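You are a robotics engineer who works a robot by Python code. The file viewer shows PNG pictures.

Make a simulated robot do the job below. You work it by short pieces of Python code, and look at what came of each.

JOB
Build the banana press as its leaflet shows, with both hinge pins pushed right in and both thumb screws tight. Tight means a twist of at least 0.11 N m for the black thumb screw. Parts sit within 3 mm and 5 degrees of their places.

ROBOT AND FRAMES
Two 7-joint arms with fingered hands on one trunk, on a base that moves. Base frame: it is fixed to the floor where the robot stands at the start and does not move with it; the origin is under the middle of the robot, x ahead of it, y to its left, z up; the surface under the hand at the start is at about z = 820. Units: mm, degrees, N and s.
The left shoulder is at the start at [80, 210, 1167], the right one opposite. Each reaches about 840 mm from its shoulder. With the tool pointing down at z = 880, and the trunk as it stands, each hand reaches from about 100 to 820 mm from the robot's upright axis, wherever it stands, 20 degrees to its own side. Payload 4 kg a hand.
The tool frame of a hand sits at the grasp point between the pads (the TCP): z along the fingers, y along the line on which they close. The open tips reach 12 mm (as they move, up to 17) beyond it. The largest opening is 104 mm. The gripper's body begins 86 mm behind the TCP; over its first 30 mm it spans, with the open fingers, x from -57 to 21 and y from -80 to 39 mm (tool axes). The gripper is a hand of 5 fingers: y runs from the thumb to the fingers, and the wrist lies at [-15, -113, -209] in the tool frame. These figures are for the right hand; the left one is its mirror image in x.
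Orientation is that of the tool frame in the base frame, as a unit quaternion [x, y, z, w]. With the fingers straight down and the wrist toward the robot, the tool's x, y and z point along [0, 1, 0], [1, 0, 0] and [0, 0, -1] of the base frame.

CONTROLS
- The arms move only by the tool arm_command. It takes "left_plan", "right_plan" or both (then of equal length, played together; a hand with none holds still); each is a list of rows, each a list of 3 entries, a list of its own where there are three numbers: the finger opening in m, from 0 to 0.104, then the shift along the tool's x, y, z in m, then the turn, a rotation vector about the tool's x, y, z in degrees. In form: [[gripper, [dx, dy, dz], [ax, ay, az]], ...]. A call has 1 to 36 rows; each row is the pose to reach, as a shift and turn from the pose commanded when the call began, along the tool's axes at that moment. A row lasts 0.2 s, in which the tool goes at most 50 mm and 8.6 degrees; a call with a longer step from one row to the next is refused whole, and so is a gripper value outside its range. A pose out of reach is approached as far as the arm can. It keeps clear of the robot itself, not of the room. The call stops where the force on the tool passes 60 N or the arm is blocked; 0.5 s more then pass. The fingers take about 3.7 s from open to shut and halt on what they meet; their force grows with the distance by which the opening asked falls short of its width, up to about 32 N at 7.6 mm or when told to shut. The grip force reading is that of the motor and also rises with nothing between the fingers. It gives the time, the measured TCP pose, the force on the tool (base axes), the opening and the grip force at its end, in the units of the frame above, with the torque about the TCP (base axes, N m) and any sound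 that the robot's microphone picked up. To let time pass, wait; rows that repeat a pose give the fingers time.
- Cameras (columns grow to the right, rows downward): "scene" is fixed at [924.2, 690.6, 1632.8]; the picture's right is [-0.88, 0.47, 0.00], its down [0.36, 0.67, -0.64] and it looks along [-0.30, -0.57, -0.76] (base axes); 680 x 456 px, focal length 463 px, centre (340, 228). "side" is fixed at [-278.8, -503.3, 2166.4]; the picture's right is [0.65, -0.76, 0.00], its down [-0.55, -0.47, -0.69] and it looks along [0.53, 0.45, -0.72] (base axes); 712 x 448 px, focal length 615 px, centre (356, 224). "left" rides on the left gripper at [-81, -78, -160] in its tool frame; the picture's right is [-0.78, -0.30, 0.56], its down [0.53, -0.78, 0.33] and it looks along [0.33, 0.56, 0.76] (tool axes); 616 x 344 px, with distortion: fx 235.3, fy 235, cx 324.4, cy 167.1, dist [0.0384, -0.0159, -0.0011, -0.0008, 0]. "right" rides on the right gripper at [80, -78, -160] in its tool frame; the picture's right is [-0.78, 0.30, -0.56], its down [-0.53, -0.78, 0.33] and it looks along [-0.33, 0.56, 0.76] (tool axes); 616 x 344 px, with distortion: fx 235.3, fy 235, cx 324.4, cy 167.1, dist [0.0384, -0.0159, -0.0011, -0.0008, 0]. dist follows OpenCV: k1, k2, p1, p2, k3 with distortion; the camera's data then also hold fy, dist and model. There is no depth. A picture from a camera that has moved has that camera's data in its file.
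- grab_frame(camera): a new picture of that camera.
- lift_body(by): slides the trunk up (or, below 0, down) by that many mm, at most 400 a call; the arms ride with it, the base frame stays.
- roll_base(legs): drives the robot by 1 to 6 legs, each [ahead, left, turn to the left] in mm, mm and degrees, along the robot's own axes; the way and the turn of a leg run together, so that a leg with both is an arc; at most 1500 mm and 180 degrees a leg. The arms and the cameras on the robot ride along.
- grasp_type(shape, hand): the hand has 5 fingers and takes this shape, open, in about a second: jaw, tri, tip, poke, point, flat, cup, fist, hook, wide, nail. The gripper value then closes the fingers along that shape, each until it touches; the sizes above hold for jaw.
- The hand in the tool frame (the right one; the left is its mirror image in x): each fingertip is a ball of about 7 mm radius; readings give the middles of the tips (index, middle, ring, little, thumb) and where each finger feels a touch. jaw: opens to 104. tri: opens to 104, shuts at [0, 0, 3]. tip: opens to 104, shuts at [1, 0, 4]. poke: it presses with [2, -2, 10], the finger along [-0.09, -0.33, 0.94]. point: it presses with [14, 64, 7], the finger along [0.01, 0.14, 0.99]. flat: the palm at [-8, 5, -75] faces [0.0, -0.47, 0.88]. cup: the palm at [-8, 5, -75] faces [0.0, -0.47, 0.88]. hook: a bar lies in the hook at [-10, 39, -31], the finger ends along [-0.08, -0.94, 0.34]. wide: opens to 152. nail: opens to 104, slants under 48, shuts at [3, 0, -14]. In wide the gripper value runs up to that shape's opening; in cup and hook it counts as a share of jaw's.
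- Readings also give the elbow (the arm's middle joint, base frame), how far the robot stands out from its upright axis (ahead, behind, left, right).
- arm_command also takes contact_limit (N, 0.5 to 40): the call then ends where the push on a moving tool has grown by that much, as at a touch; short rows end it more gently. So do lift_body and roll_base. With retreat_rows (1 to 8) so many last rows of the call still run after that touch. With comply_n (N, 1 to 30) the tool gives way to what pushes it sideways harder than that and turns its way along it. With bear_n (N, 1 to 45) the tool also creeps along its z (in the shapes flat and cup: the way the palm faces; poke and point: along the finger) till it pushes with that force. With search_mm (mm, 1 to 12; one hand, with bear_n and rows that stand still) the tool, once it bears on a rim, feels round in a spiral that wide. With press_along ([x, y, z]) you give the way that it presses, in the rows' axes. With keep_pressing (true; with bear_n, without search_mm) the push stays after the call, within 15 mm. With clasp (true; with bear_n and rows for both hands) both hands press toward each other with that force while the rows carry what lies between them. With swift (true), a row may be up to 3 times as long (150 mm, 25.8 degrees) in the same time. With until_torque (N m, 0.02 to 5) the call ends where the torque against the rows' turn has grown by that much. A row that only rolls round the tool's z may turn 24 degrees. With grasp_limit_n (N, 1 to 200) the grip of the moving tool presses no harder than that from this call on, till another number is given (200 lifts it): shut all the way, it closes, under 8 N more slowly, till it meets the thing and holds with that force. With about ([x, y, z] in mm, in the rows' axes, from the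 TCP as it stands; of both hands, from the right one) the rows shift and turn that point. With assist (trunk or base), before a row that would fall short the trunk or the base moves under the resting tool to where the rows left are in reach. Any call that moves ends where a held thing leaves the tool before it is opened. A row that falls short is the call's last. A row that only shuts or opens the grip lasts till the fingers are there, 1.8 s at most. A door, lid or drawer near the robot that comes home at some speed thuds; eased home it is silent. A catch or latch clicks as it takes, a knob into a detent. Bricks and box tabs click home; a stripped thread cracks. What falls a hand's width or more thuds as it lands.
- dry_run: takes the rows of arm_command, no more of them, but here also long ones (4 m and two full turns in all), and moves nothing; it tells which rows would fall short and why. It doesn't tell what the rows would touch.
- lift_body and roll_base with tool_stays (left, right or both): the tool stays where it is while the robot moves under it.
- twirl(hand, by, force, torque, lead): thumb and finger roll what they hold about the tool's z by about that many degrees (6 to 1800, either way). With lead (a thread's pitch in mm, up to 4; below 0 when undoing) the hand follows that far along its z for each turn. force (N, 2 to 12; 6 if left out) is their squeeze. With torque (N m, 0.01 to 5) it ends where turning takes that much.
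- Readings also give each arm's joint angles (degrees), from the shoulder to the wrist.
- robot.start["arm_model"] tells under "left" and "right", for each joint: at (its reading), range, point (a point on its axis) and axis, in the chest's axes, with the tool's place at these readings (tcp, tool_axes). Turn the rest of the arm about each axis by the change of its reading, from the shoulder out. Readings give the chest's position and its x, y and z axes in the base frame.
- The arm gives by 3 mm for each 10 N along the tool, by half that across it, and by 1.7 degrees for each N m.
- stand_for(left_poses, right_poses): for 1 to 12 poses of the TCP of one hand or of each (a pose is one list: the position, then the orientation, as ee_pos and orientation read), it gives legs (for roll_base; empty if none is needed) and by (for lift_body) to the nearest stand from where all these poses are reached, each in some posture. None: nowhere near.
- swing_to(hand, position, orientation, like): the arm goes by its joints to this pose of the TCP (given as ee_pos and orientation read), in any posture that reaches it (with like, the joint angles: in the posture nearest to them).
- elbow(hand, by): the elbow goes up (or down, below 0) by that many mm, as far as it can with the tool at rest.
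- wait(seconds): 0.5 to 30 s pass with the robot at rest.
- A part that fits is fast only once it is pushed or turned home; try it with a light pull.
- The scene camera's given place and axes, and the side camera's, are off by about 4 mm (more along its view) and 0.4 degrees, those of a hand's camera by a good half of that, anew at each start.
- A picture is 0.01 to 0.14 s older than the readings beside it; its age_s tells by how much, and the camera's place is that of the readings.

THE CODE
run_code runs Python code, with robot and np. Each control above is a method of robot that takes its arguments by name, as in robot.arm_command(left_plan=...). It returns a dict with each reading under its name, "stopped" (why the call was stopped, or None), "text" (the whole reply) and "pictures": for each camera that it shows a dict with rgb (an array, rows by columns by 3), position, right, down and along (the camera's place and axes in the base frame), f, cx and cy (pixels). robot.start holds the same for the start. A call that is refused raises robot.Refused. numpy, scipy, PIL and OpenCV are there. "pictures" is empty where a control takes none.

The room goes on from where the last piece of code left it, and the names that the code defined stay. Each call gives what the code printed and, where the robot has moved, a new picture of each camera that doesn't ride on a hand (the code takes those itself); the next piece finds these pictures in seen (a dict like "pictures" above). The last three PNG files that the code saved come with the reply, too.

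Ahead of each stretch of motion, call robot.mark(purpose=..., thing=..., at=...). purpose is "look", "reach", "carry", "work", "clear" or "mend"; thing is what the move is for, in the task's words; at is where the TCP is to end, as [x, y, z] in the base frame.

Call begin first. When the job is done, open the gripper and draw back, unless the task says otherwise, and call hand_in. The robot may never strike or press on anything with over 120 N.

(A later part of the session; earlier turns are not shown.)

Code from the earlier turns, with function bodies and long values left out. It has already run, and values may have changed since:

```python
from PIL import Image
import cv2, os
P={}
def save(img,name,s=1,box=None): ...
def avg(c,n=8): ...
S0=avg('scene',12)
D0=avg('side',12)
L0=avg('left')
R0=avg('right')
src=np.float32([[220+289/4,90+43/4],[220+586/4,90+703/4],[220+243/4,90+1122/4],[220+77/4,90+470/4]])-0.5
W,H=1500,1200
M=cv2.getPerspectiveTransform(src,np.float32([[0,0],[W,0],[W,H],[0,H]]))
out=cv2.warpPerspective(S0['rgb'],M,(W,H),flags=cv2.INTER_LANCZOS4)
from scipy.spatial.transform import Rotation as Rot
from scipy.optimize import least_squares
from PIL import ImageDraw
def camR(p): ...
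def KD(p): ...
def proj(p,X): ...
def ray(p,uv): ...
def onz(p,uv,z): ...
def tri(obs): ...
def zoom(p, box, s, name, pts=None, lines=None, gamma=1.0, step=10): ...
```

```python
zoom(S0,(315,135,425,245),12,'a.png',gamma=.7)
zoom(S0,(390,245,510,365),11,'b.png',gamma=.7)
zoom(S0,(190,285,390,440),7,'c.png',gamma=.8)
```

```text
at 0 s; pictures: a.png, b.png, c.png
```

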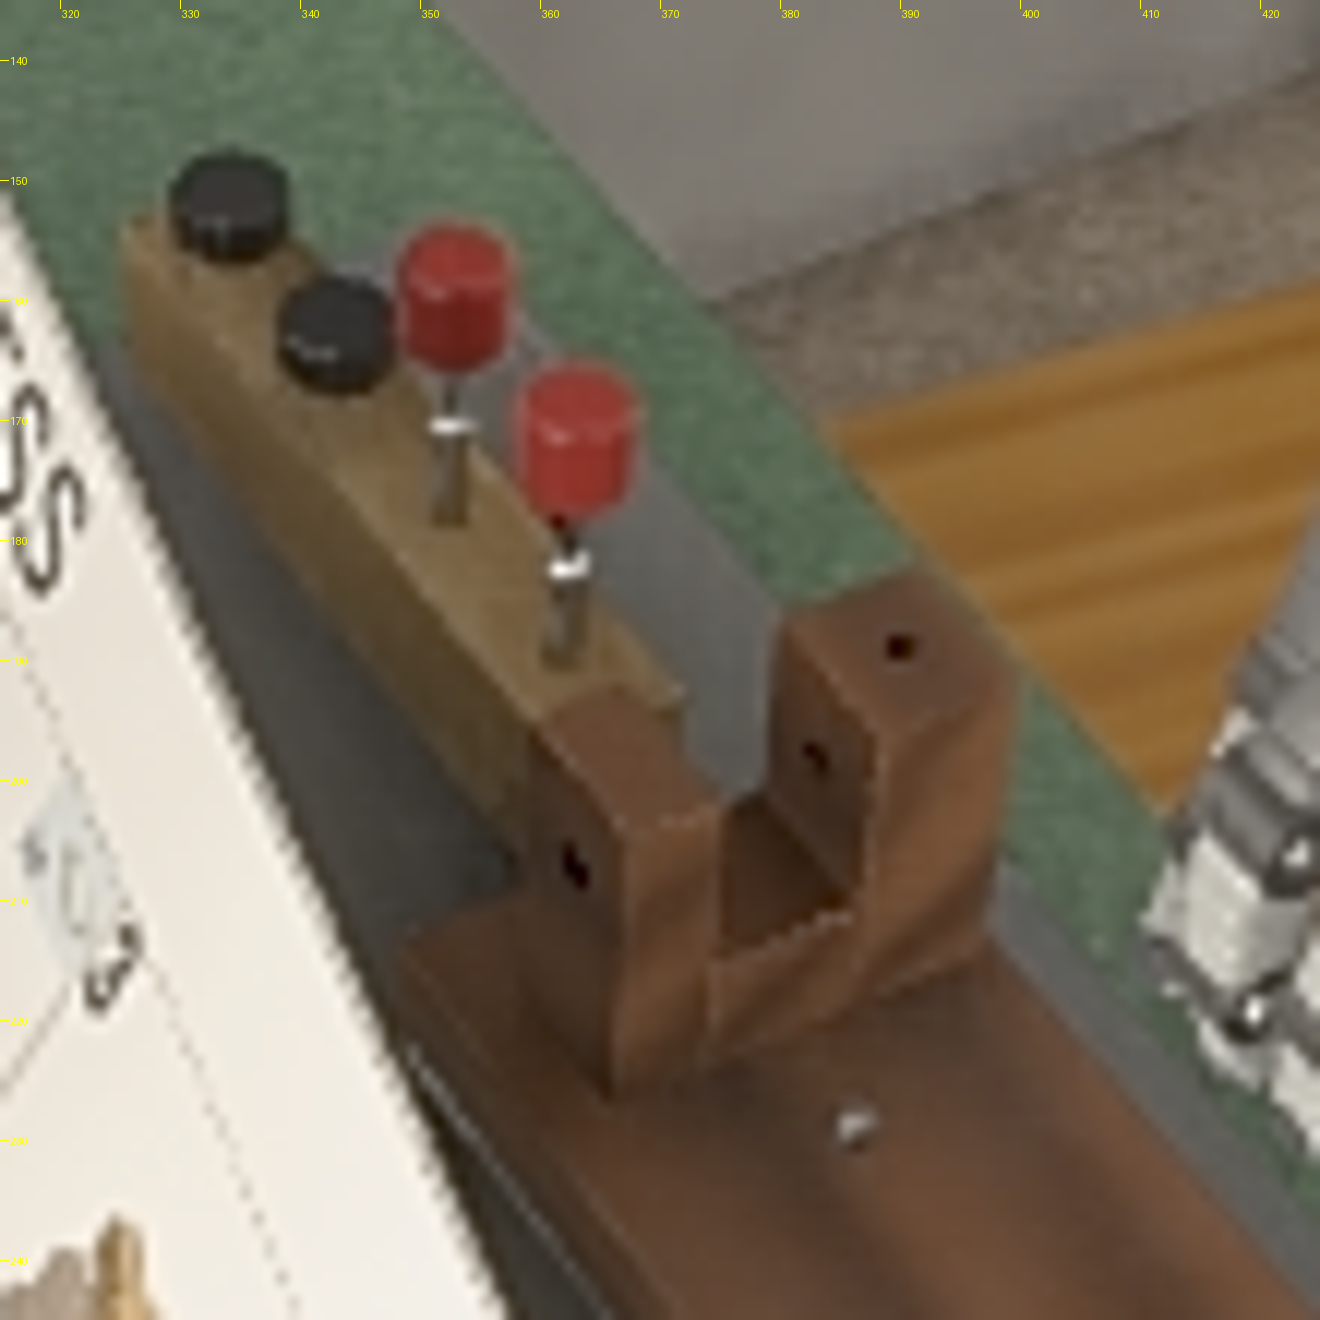

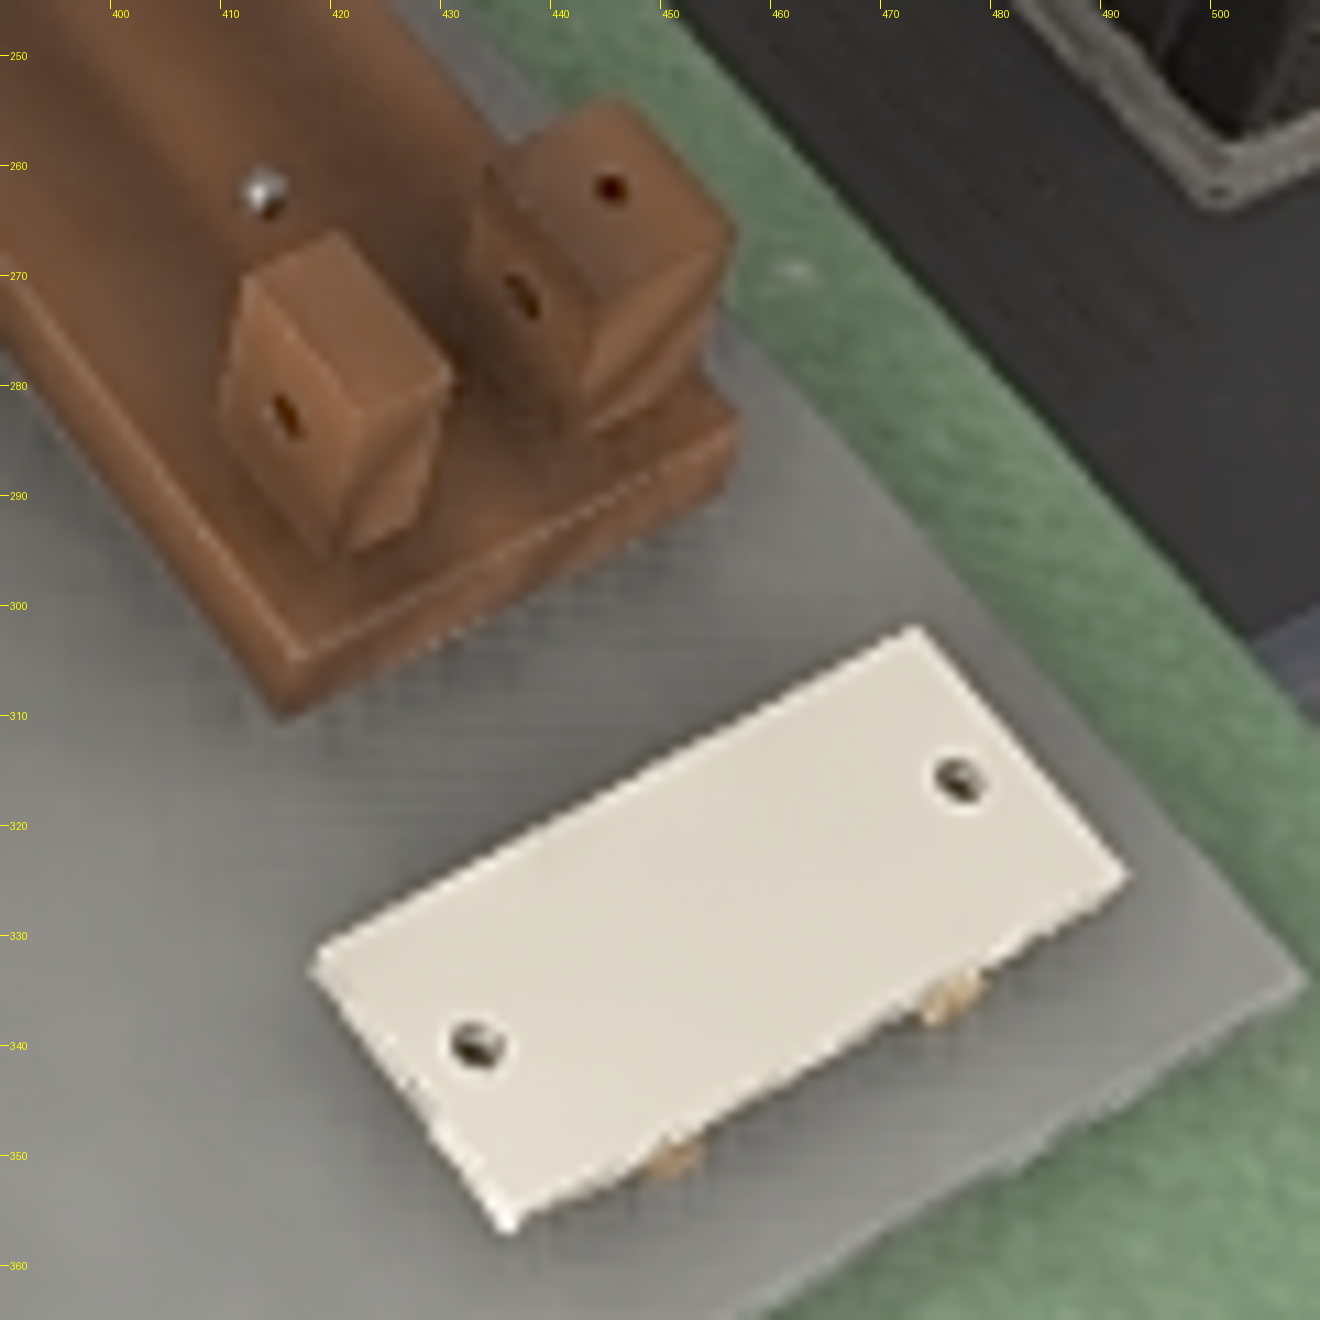

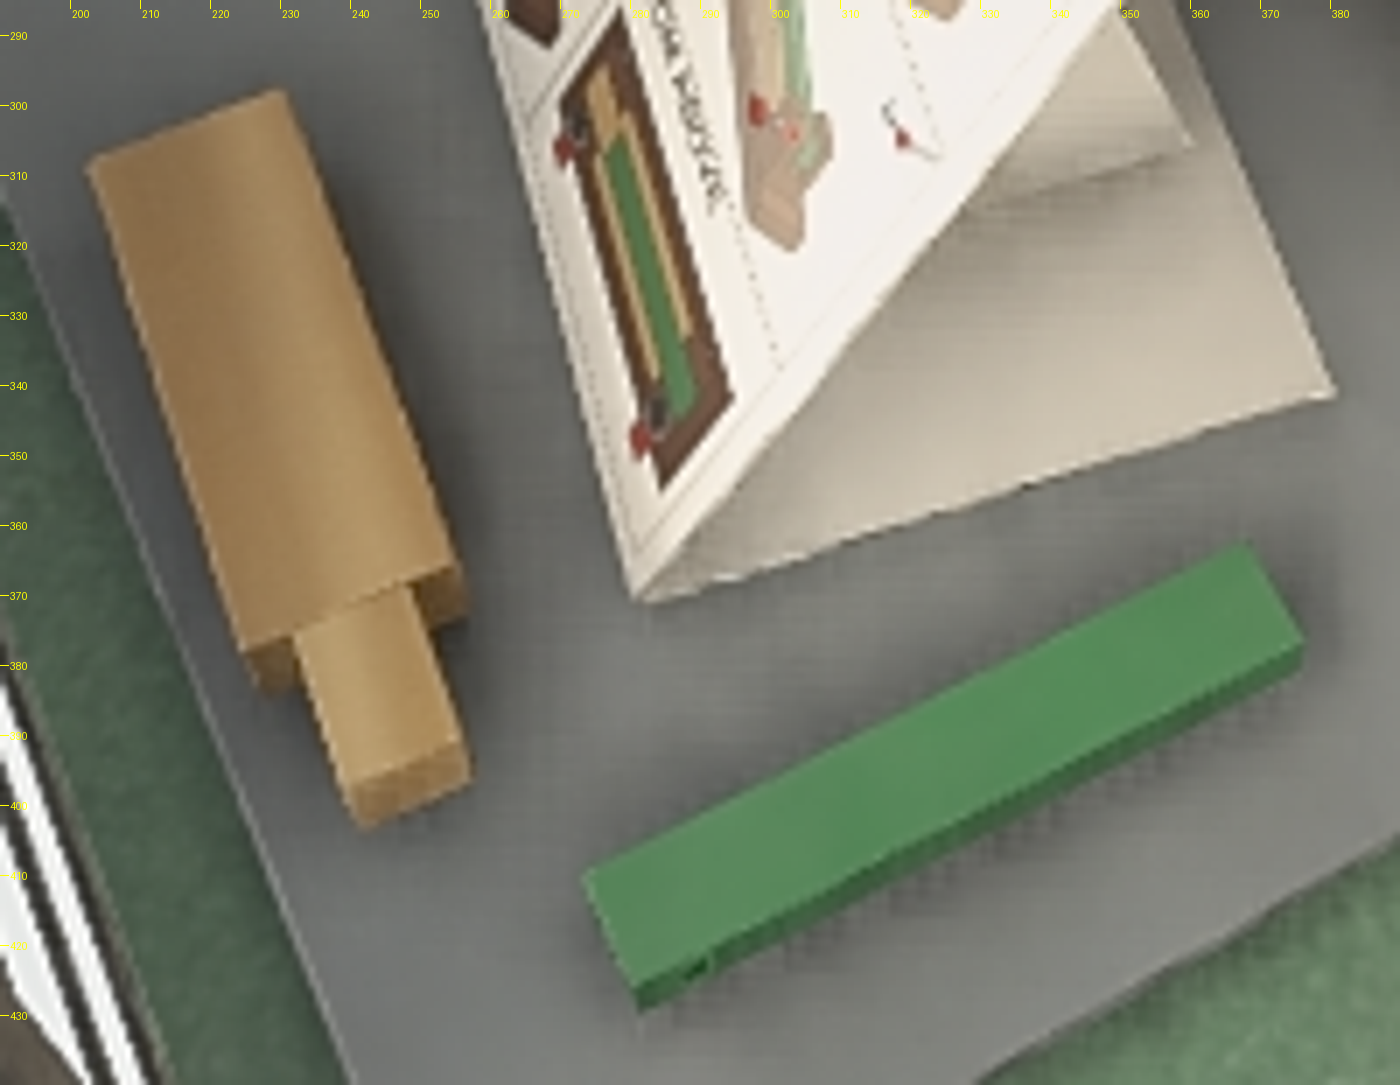

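```python
zoom(D0,(265,205,385,295),12,'a.png',gamma=.7)
zoom(D0,(325,140,455,230),11,'b.png',gamma=.7)
zoom(R0,(125,170,265,295),10,'c.png',gamma=.7)
```

```text
at 0 s; pictures: a.png, b.png, c.png
```

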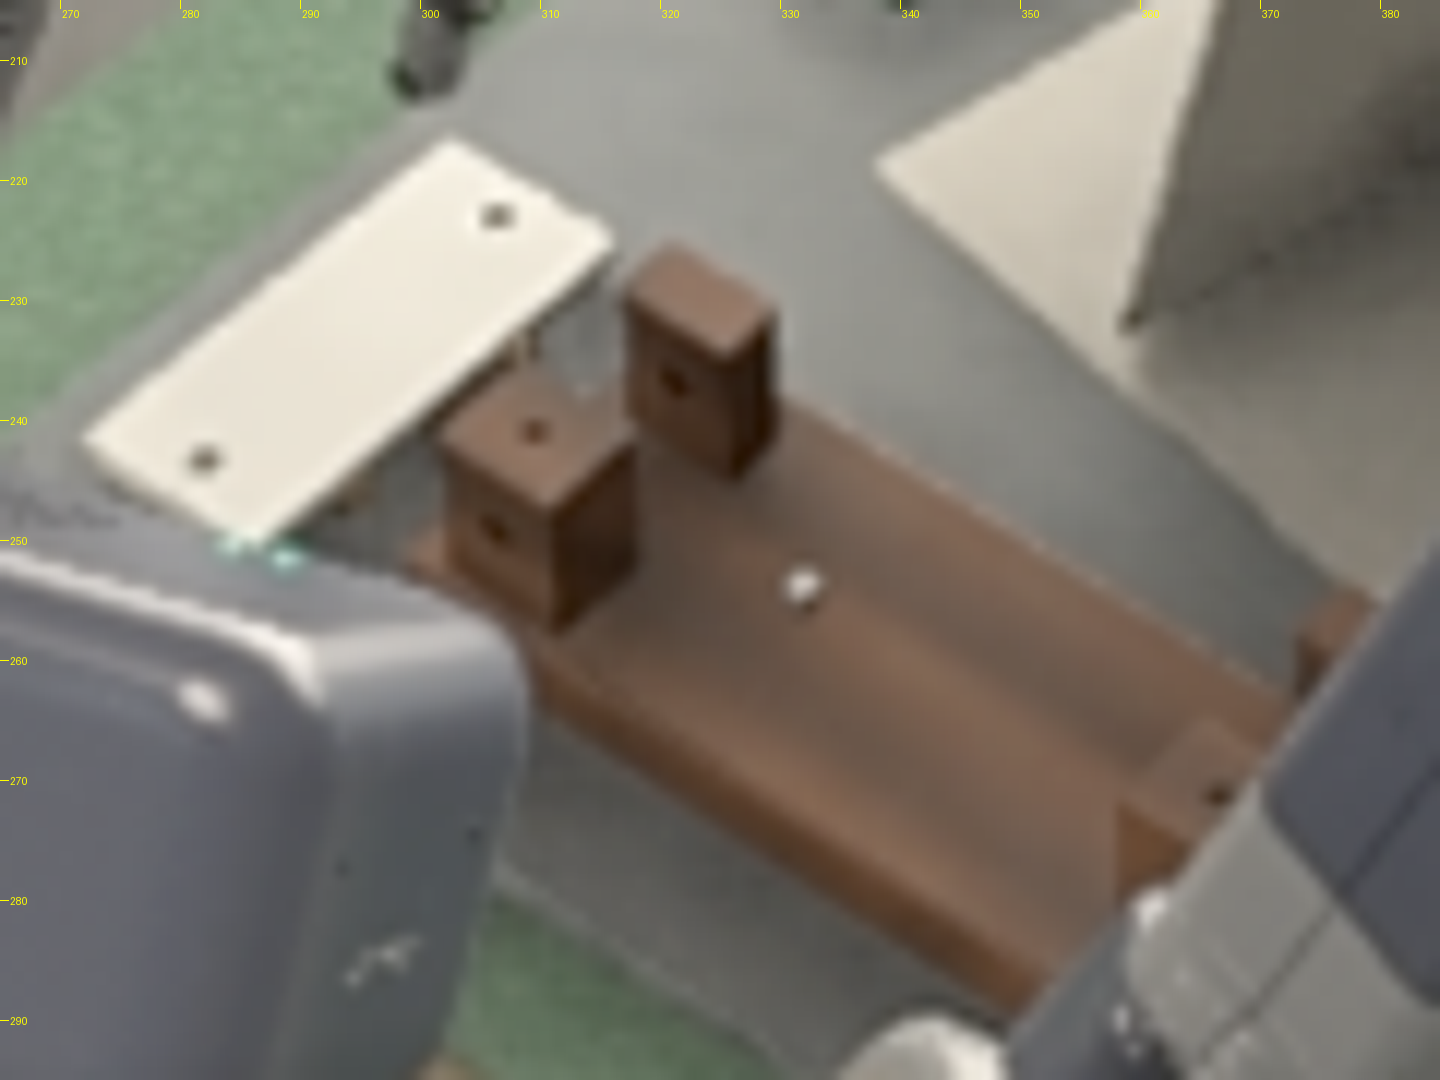

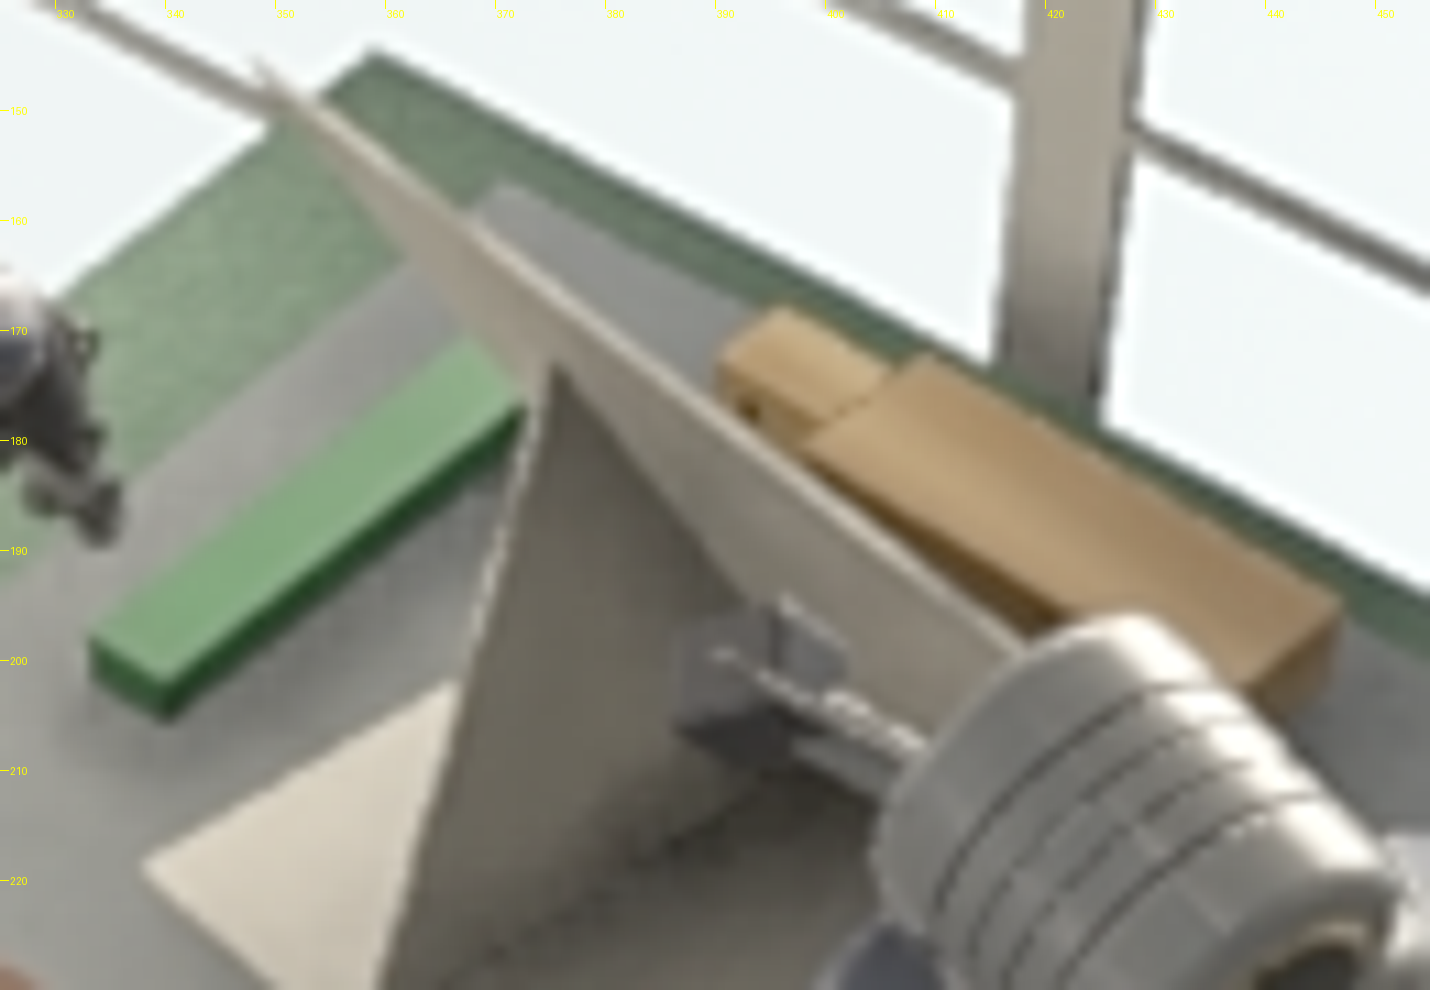

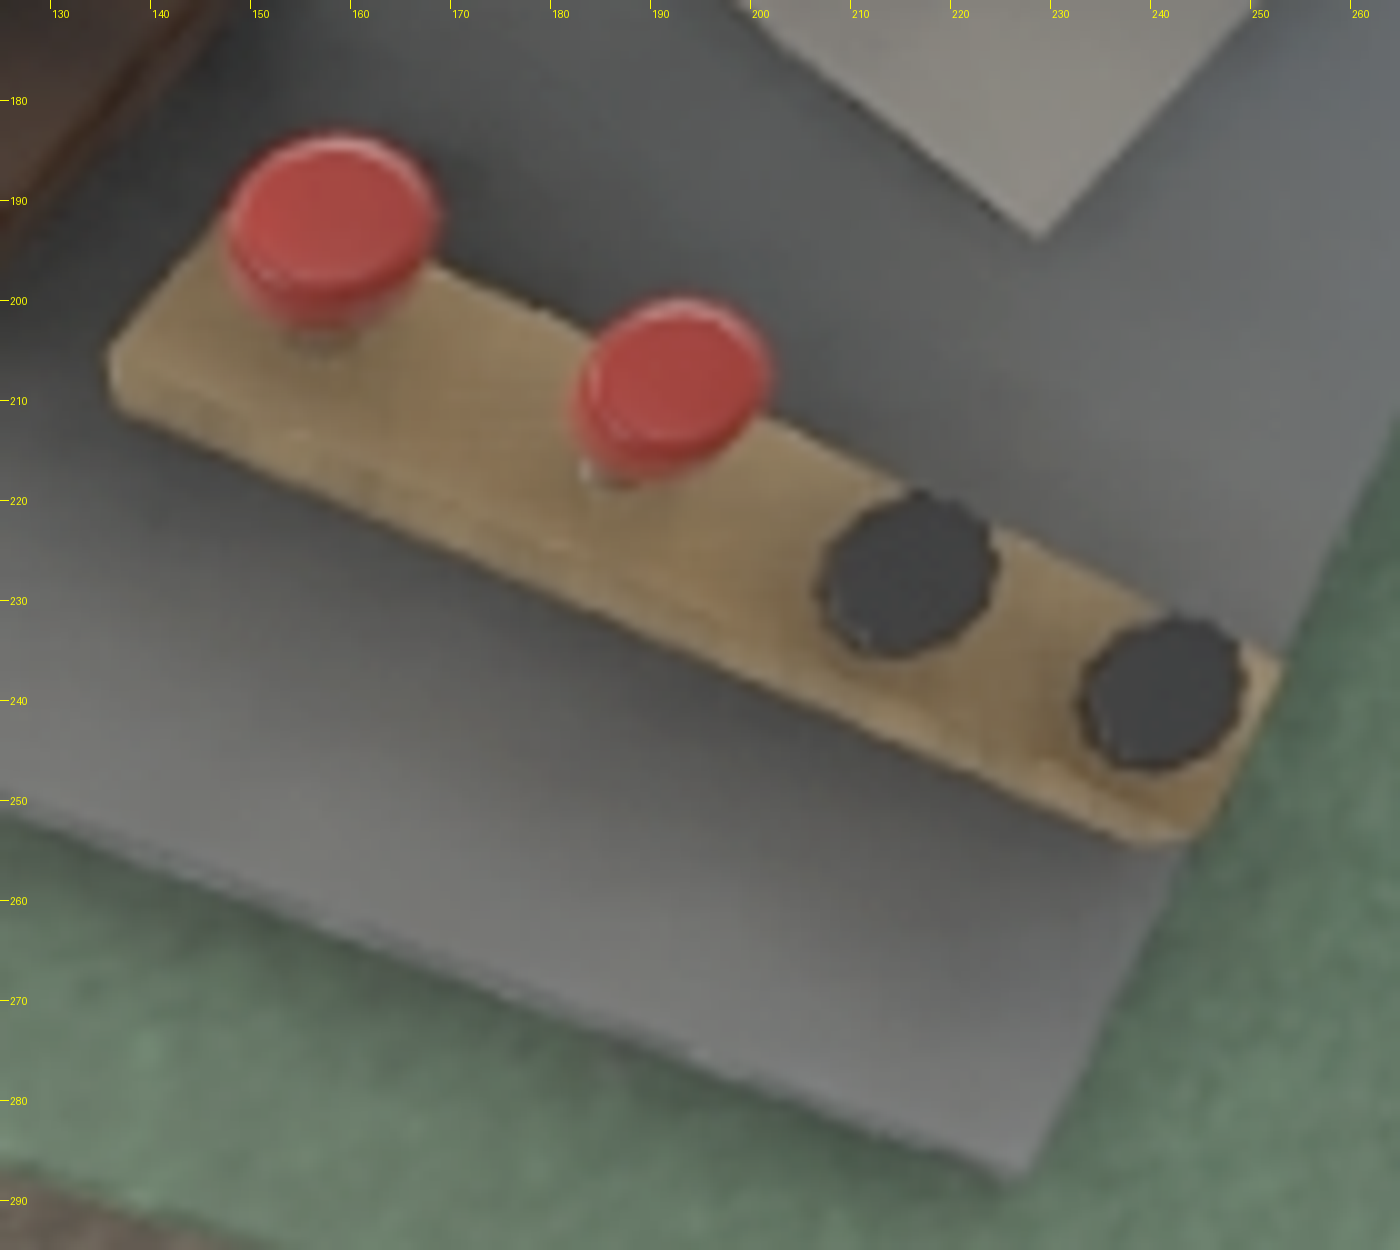

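```python
IM={'S0':('scene',S0),'D0':('side',D0),'L0':('left',L0),'R0':('right',R0)}
OBS={
'L0':dict(Af_fl=(360.0,215.7),Af_fr=(378.8,204.5),Af_nr=(385.0,216.2),Af_nl=(365.5,227.2),An_fl=(374.8,248.7),An_fr=(396.2,237.0),An_nr=(407.8,259.5),An_nl=(384.8,270.5),An_h=(390.2,253.9),dA=(421.9,218.8),
  p_fl=(321,232),p_fr=(344,218.2),p_nr=(375.0,293.5),p_nl=(345.5,306.7),p_hf=(334.4,231.7),b_nl=(391.5,276.7),
  Bf_fl=(496,126.8),Bf_fr=(528,107),Bf_nr=(542.5,119),Bf_nl=(509.3,138.2),Bn_fl=(532.5,160.5),Bn_fr=(570.5,139.7),Bn_nr=(600,163.5),Bn_nl=(558.5,183),Bn_h=(565,162),dB=(495.3,180.3),b_nr=(604.3,177.5),r_nl=(612.2,149.7),lf_nl=(344.8,183.2),lt_l=(236.8,96.8),m_nl=(343,326)),
'R0':dict(Bf_fl=(103.5,120.3),Bf_fr=(132,136),Bf_nr=(120.5,147),Bf_nl=(90.7,131.8),Bn_fr=(100.5,167),Bn_nr=(79.5,187.8),Bn_nl=(42.8,171.7),Bn_h=(72.3,169.4),dB=(67.2,149.8),b_fr=(155.7,157.8),b_nr=(106.5,212.5),r_nl=(135.7,205),
  pin1=(158.5,191),pin2=(193,207.2),sc1=(216.2,227.2),sc2=(241.8,239),r_fr=(253.3,236),m_nr=(227.2,287.2),lf_nr=(229,194),lf_nl=(5.2,16.8),lt_r=(307.2,114.8)),
'S0':dict(sc2=(334.2,150.8),sc1=(343.1,161.5),pin2=(352.9,156.7),pin1=(363.2,168.3),Bn_fr=(380,186.3),Bn_nr=(391.3,182.3),Bn_nl=(400,191.7),Bn_fl=(388.3,196),Bn_h=(389.9,188.8),Bf_fr=(359.4,194.6),Bf_nr=(366.8,191.9),Bf_nl=(375,201.9),Bf_fl=(367.1,204.4),dB=(386.1,228.5),b_fr=(347.7,213.3),r_nl=(372.1,192.5),r_fr=(325,154),
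  An_fr=(434.3,259.5),An_nr=(446.1,253.6),An_nl=(457,265.7),An_fl=(444.8,272.3),An_h=(445.5,262.1),Af_fr=(412.3,270),Af_nr=(420.7,265.9),Af_nl=(431.1,278.8),Af_fl=(422.5,283.2),dA=(413.9,262.1),b_fl=(416.8,305),b_nl=(457.5,283.2),
  p_fr=(418.7,331.8),p_nr=(473.2,301.5),p_nl=(492.9,324.4),p_fl=(436.4,356.1),p_hf=(433.5,340),p_hn=(477.3,315.9),m_nl=(508.9,333.9),lf_nl=(381,341.4),lt_l=(366.5,265.7),lt_r=(292.3,100.8),
  g_nr=(190+1247/7,285+540/7),g_nl=(190+1305/7,285+640/7),w_fr=(190+87/7,285+163/7),w_nr=(190+283/7,285+88/7),w_fl=(190+243/7,285+652/7),w_nl=(190+457/7,285+563/7),t_fl=(190+345/7,285+785/7),t_nl=(190+463/7,285+733/7)),
'D0':dict(p_fl=(302.7,216.4),p_fr=(316.3,224.6),p_nl=(271.7,241.4),p_nr=(285.8,250.4),p_hf=(306.4,223),p_hn=(282.1,243.3),Af_fl=(321,225),Af_fr=(329.8,230.3),Af_nr=(325.8,234.3),Af_nl=(316.8,229),An_nl=(301.7,241),An_nr=(310.8,246.8),An_fr=(318.1,241),An_h=(309.6,240.9),dA=(331.9,253.7),Bn_h=(366.5,271.2),lf_nl=(337.8,218.8),
  pin2=(410.8,291.6),sc1=(424,313),sc2=(438.8,322.4),m_nr=(430.4,360),lf_nr=(437.4,305.4),
  g_nr=(325+165/11,140+682/11),g_nl=(325+88/11,140+638/11),w_fr=(325+1342/11,140+603/11),w_nr=(325+1243/11,140+690/11),w_fl=(325+922/11,140+352/11),w_nl=(325+803/11,140+447/11),t_fl=(325+783/11,140+303/11),t_nl=(325+718/11,140+357/11))}
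CC={c:np.zeros(6) for c in ['scene','side','left','right']}
def corr(p,c,x=None):
    x=CC[c] if x is None else x
    q=dict(p); R=camR(p); q['position']=p['position']+R.T@x[:3]
    R2=Rot.from_rotvec(np.radians(x[3:])).as_matrix()@R
    q['right'],q['down'],q['along']=R2; return q
def BA():
    names=sorted({n for o in OBS.values() for n in o}); names=[n for n in names if sum(n in o for o in OBS.values())>1]
    X0=np.array([tri([(IM[k][1],o[n]) for k,o in OBS.items() if n in o])[0] for n in names])
    cs=list(CC)
    def f(x):
        r=[];X=x[24:].reshape(-1,3)
        for i,c in enumerate(cs):
            s=np.array([3,3,5,.3,.3,.3])*(1 if i<2 else .55); r+=list(x[6*i:6*i+6]/s)
        for k,o in OBS.items():
            c,p=IM[k];i=cs.index(c);q=corr(p,c,x[6*i:6*i+6])
            ns=[n for n in o if n in names]
            r+=list(((proj(q,X[[names.index(n) for n in ns]])-np.array([o[n] for n in ns]))/.35).ravel())
        return np.array(r)
    s=least_squares(f,np.r_[np.zeros(24),X0.ravel()],loss='soft_l1')
    for i,c in enumerate(cs): CC[c]=s.x[6*i:6*i+6]
    print(CC, 'rms',np.sqrt(np.mean(s.fun**2)))
    return dict(zip(names,s.x[24:].reshape(-1,3)))
PT=BA()
for n,X in PT.items(): print(n,X)
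s0=corr(S0,'scene');d0=corr(D0,'side');l0=corr(L0,'left');r0=corr(R0,'right')
```

```text
{'scene': array([-4.03, -2.48, -3.14,  0.08, -0.01, -0.04]), 'side': array([ 0.25,  0.1 ,  2.33,  0.13, -0.11,  0.06]), 'left': array([-0.53,  1.54, -0.12, -0.04, -0.09, -0.03]), 'right': array([ 0.18,  0.3 ,  1.43, -0.09,  0.02,  0.28])} rms 0.6828025537613472
Af_fl [568.95 341.2  911.98]
Af_fr [569.42 307.83 912.77]
Af_nl [549.67 340.41 912.15]
Af_nr [550.26 307.21 912.77]
An_fl [517.87 340.53 911.96]
An_fr [518.83 306.48 912.5 ]
An_h [503.36 323.08 913.89]
An_nl [488.58 339.46 912.98]
An_nr [489.33 305.99 912.6 ]
Bf_fl [573.22 141.31 937.93]
Bf_fr [573.41 108.02 938.04]
Bf_nl [553.79 140.78 936.77]
Bf_nr [554.4  107.84 937.11]
Bn_fl [521.63 141.25 938.52]
Bn_fr [522.79 106.73 937.82]
Bn_h [507.1  123.56 937.86]
Bn_nl [492.74 140.01 938.05]
Bn_nr [493.32 105.97 936.63]
b_fr [587.14  85.84 864.63]
b_nl [484.12 350.78 864.24]
b_nr [490.06  84.51 865.1 ]
dA [535.23 270.96 871.1 ]
dB [537.61 167.36 871.37]
g_nl [719.92 433.29 848.81]
g_nr [719.78 404.26 850.11]
lf_nl [675.06 372.57 832.29]
lf_nr [601.57 -41.19 837.09]
lt_l [ 714.61  365.98 1095.69]
lt_r [ 642.99  -47.32 1096.38]
m_nl [450.26 474.03 830.75]
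m_nr [ 461.01 -121.9   828.44]
p_fl [603.91 451.27 846.63]
p_fr [604.89 395.93 846.63]
p_hf [590.67 423.13 847.72]
p_hn [486.81 420.95 846.93]
p_nl [472.84 449.12 847.02]
p_nr [473.9  392.15 847.7 ]
pin1 [526.58  42.71 939.31]
pin2 [527.5   -2.21 938.51]
r_fr [ 544.74 -111.76  870.03]
r_nl [511.09  62.07 871.86]
sc1 [527.62 -47.46 888.34]
sc2 [528.38 -92.28 888.27]
t_fl [944.03 361.59 864.6 ]
t_nl [914.61 362.42 863.05]
w_fl [954.74 318.52 863.33]
w_fr [947.38 166.96 862.21]
w_nl [900.28 321.   862.16]
w_nr [892.96 171.   865.4 ]
at 0 s; pictures: none, as the robot has not moved
```

```python
zoom(s0,(360,60,680,456),3.5,'a.png',gamma=.55,step=20)
zoom(d0,(100,200,600,448),3,'b.png',gamma=.55,step=20)
zoom(l0,(0,0,616,344),2.5,'c.png',gamma=.55,step=20)
print('table corner nl',onz(s0,(553,361),829), onz(s0,(309,90),829), onz(d0,(359,144),829))
print('leaflet bottom l',onz(s0,(280.7,370.5),833),'r',onz(s0,(239.2,207.5),833))
for uv in [(273,410),(281,426.3),(368,362),(376.4,376.4)]: print('green',onz(s0,uv,849.5))
```

```text
table corner nl [413.69 554.13 829.  ] [ 434.42 -439.35  829.  ] [991.41 557.07 829.  ]
leaflet bottom l [862.25 337.72 833.  ] r [790.27 -75.42 833.  ]
green [902.12 401.96 849.5 ]
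green [900.73 432.32 849.5 ]
green [719.71 403.69 849.5 ]
green [720.09 433.48 849.5 ]
at 0 s; pictures: a.png, b.png, c.png
```

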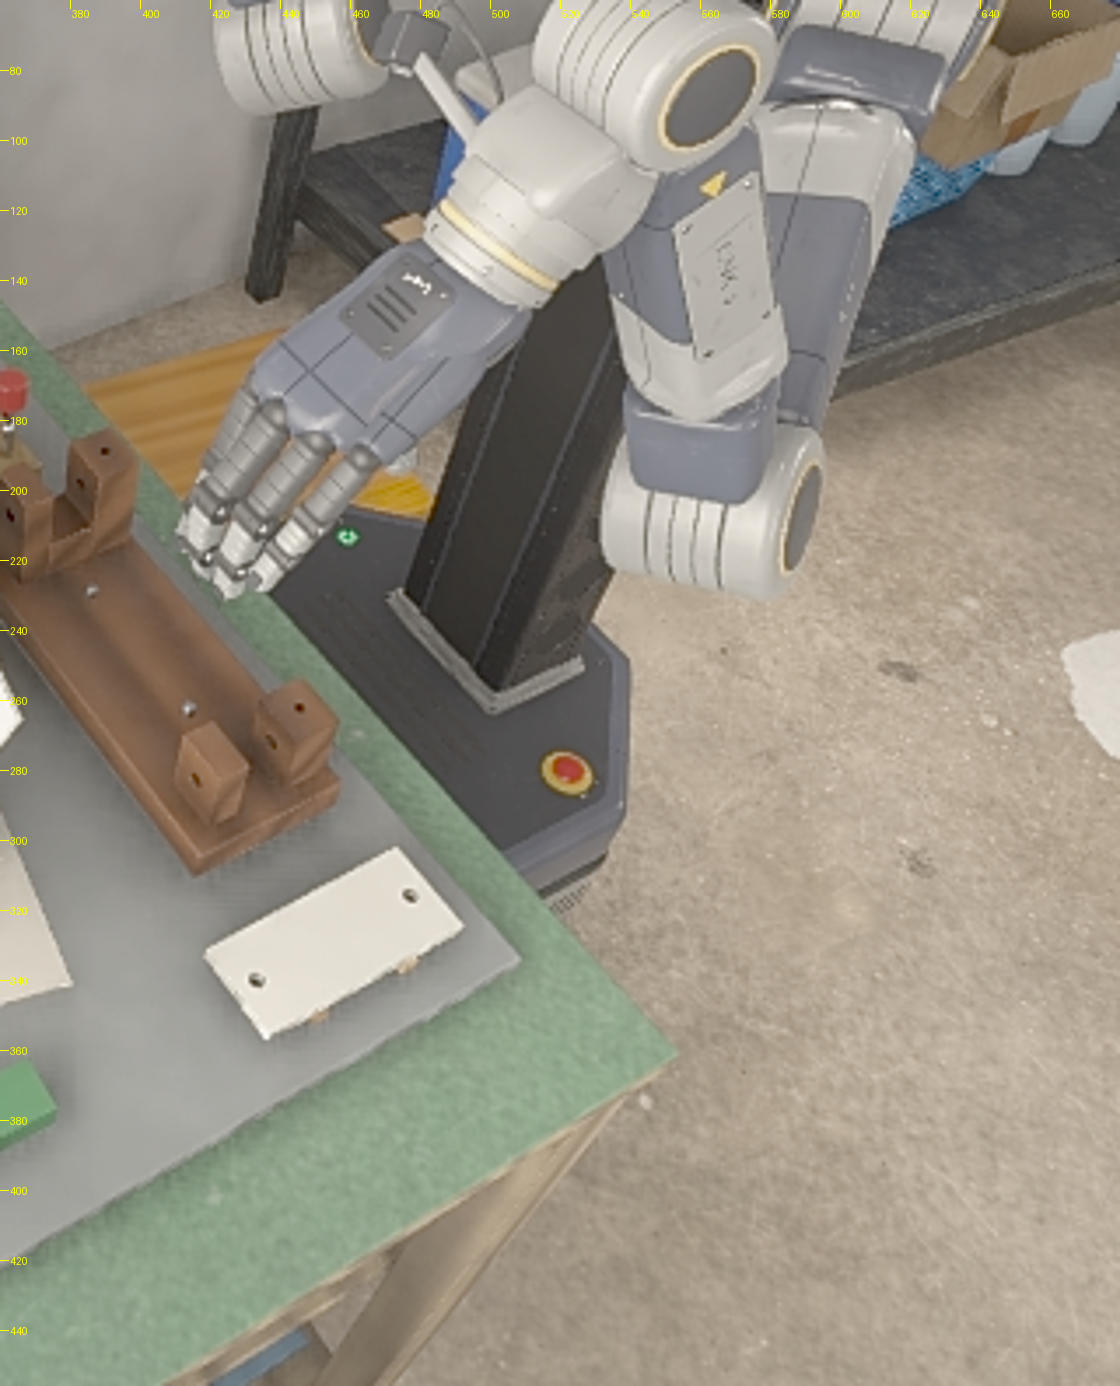

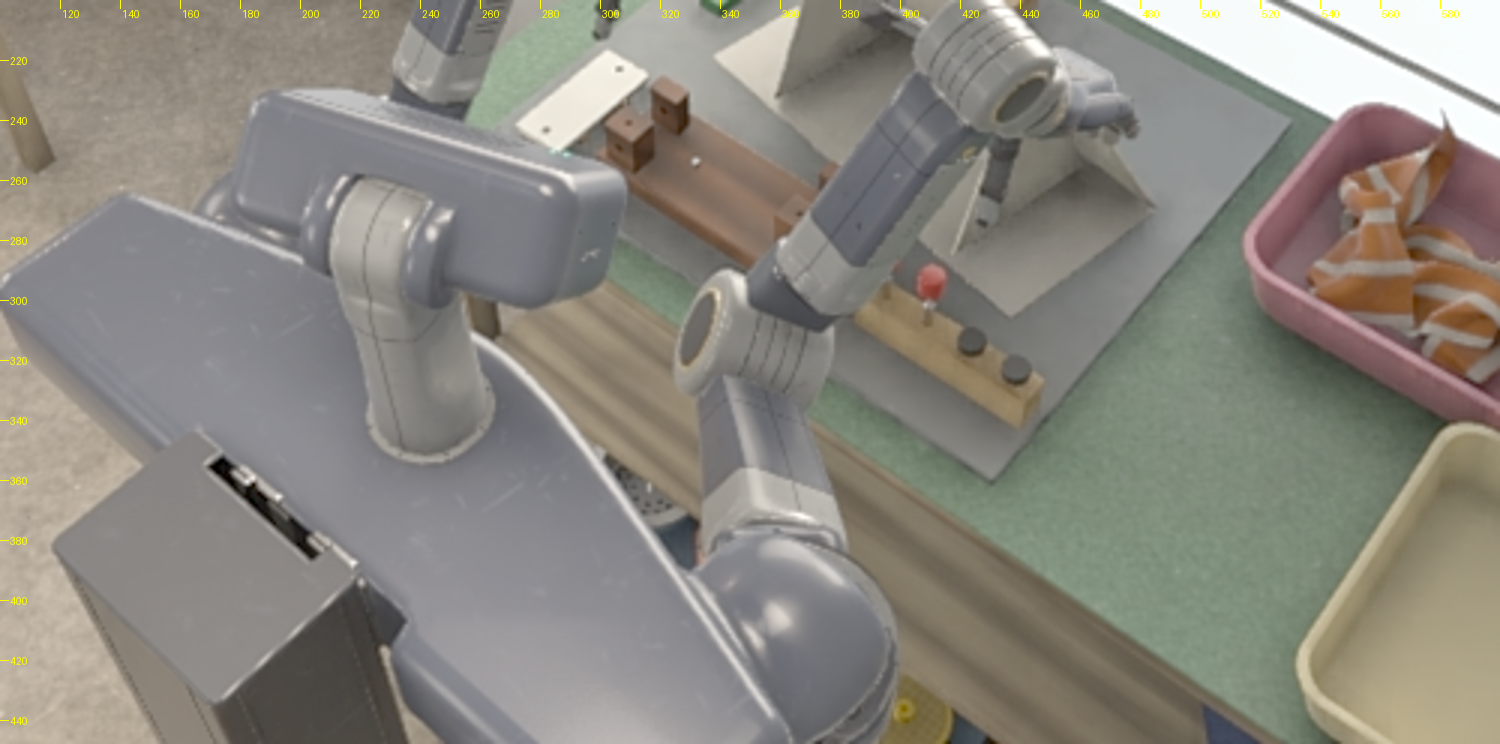

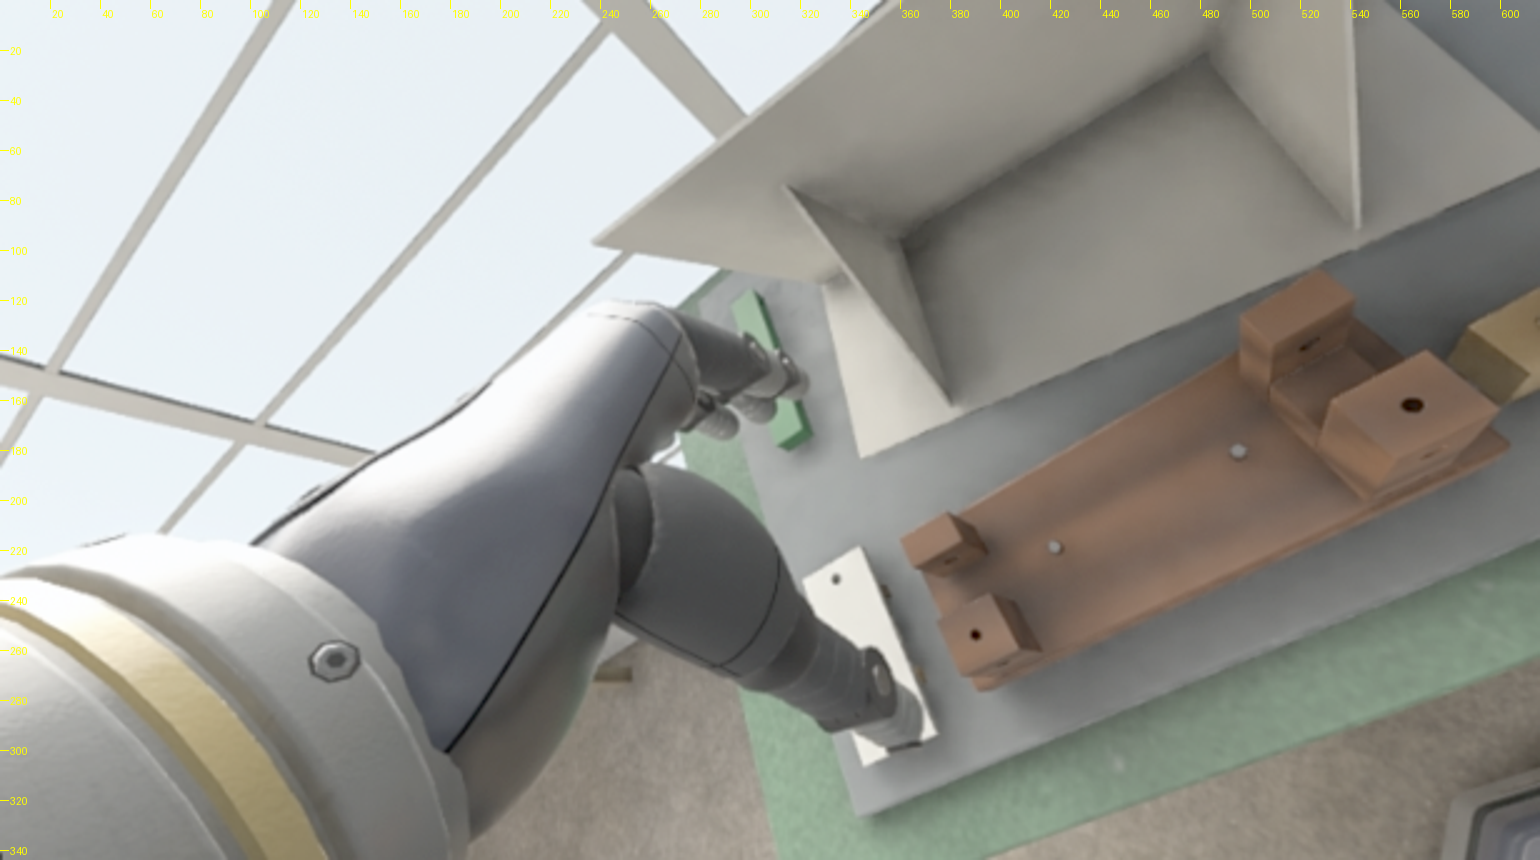

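```python
print('An near hole',tri([(l0,(400.6,265.6)),(d0,(306.4,248.9))]))
print('Af near hole',tri([(l0,(380.3,224.2)),(d0,(321.4,236.6))]))
print('Bf near hole',tri([(l0,(523.8,137.6)),(r0,(108.0,146.5))]))
print('Bn near hole',tri([(l0,(573.0,181.2)),(r0,(65.8,185.0))]))
def onplane(p,uv,X0,n):
    d=ray(p,uv);n=np.array(n,float); return p['position']+d*((np.array(X0)-p['position'])@n)/(d@n)
yaw=np.radians(1.1); ex=np.array([np.cos(yaw),np.sin(yaw),0]); ey=np.array([-ex[1],ex[0],0]); ez=np.array([0,0,1.])
print('Af far',onplane(s0,(416.1,282.7),PT['Af_fl'],ex),'An far',onplane(s0,(437.6,271.9),PT['An_fl'],ex))
print('Bf far',onplane(s0,(362.9,207.0),PT['Bf_fl'],ex),'Bn far',onplane(s0,(383,198),PT['Bn_fl'],ex))
print('base bottom',onplane(s0,(415.7,310.6),PT['b_nl'],ey),onplane(s0,(416.8,305),PT['b_nl'],ey))
print('bridge',onplane(s0,(374.5,215.2),PT['Bf_fl'],ey),onplane(s0,(386,211),PT['Bf_fl'],ey))
print('block bottom',onplane(s0,(190+362/7,285+831/7),PT['t_fl'],[0,1,0]),onplane(s0,(190+262/7,285+697/7),PT['w_fl'],[0,1,0]))
print('block hole',onplane(d0,(325+750/11,140+410/11),PT['t_nl'],[1,-.05,0]))
print('green bottom',onplane(s0,(190+642/7,285+1012/7),[0,432.5,0],[0,1,0]),'hole',onplane(s0,(190+697/7,285+968/7),[0,432.5,0],[0,1,0]))
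for z in (0,100,250,480): print(z,onz(d0,(312,365),z),onz(d0,(403,438),z),onz(d0,(333,372),z),onz(d0,(268,310),z),onz(l0,(582,321),z),onz(r0,(75,320),z))
for z in (200,250,300): print(z,onz(s0,(540,248),z),onz(s0,(538,293),z),onz(s0,(501,263),z))
print('wall foot',onz(d0,(205,190),0),onz(d0,(235,205),0),'other table legs',onz(d0,(113,255),0),onz(d0,(201,194),0))
zoom(s0,(290,0,400,80),12,'a.png',gamma=.7)
zoom(r0,(260,110,420,320),6,'b.png',gamma=.6)
zoom(d0,(0,0,400,300),3.5,'c.png',gamma=.7,step=20)
```

```text
An near hole (array([488.74, 323.21, 892.98]), [[0.0, -0.1], [-0.0, -0.0]])
Af near hole (array([550.39, 324.42, 890.84]), [[0.1, -0.3], [-0.2, 0.0]])
Bf near hole (array([553.94, 124.41, 915.49]), [[-0.0, -0.0], [-0.0, 0.0]])
Bn near hole (array([492.71, 123.63, 916.15]), [[-0.1, -0.1], [-0.1, 0.1]])
Af far [569.27 324.35 891.47] An far [518.2  323.15 891.38]
Bf far [573.52 125.57 916.65] Bn far [521.99 122.59 916.02]
base bottom [581.55 352.65 839.66] [582.29 352.67 861.46]
bridge [552.75 140.92 894.86] [523.3  140.35 892.41]
block bottom [944.9  361.59 834.84] [955.42 318.52 835.66]
block hole [913.97 349.68 850.33]
green bottom [901.21 432.5  833.61] hole [886.1  432.5  843.16]
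0 [593.68 461.     0.  ] [588.07   1.02   0.  ] [624.53 376.28   0.  ] [666.87 787.82   0.  ] [236.41 102.19   0.  ] [233.68 100.28   0.  ]
100 [553.43 416.49 100.  ] [548.09 -22.24 100.  ] [582.86 335.68 100.  ] [623.24 728.21 100.  ] [253.36 112.28 100.  ] [249.85  92.38 100.  ]
250 [493.07 349.73 250.  ] [488.11 -57.13 250.  ] [520.36 274.79 250.  ] [557.8 638.8 250. ] [278.79 127.42 250.  ] [274.11  80.53 250.  ]
480 [400.5  247.35 480.  ] [ 396.14 -110.63  480.  ] [424.52 181.41 480.  ] [457.47 501.7  480.  ] [317.79 150.64 480.  ] [311.31  62.36 480.  ]
200 [-281.72   79.54  200.  ] [-128.28  230.81  200.  ] [-99.08  63.91 200.  ]
250 [-239.63  100.75  250.  ] [-91.53 246.74 250.  ] [-63.34  85.66 250.  ]
300 [-197.54  121.95  300.  ] [-54.78 262.68 300.  ] [-27.61 107.4  300.  ]
wall foot [ 981.82 1575.75    0.  ] [1007.65 1376.53    0.  ] other table legs [ 418.65 1559.04    0.  ] [ 949.2  1568.18    0.  ]
at 0 s; pictures: a.png, b.png, c.png
```

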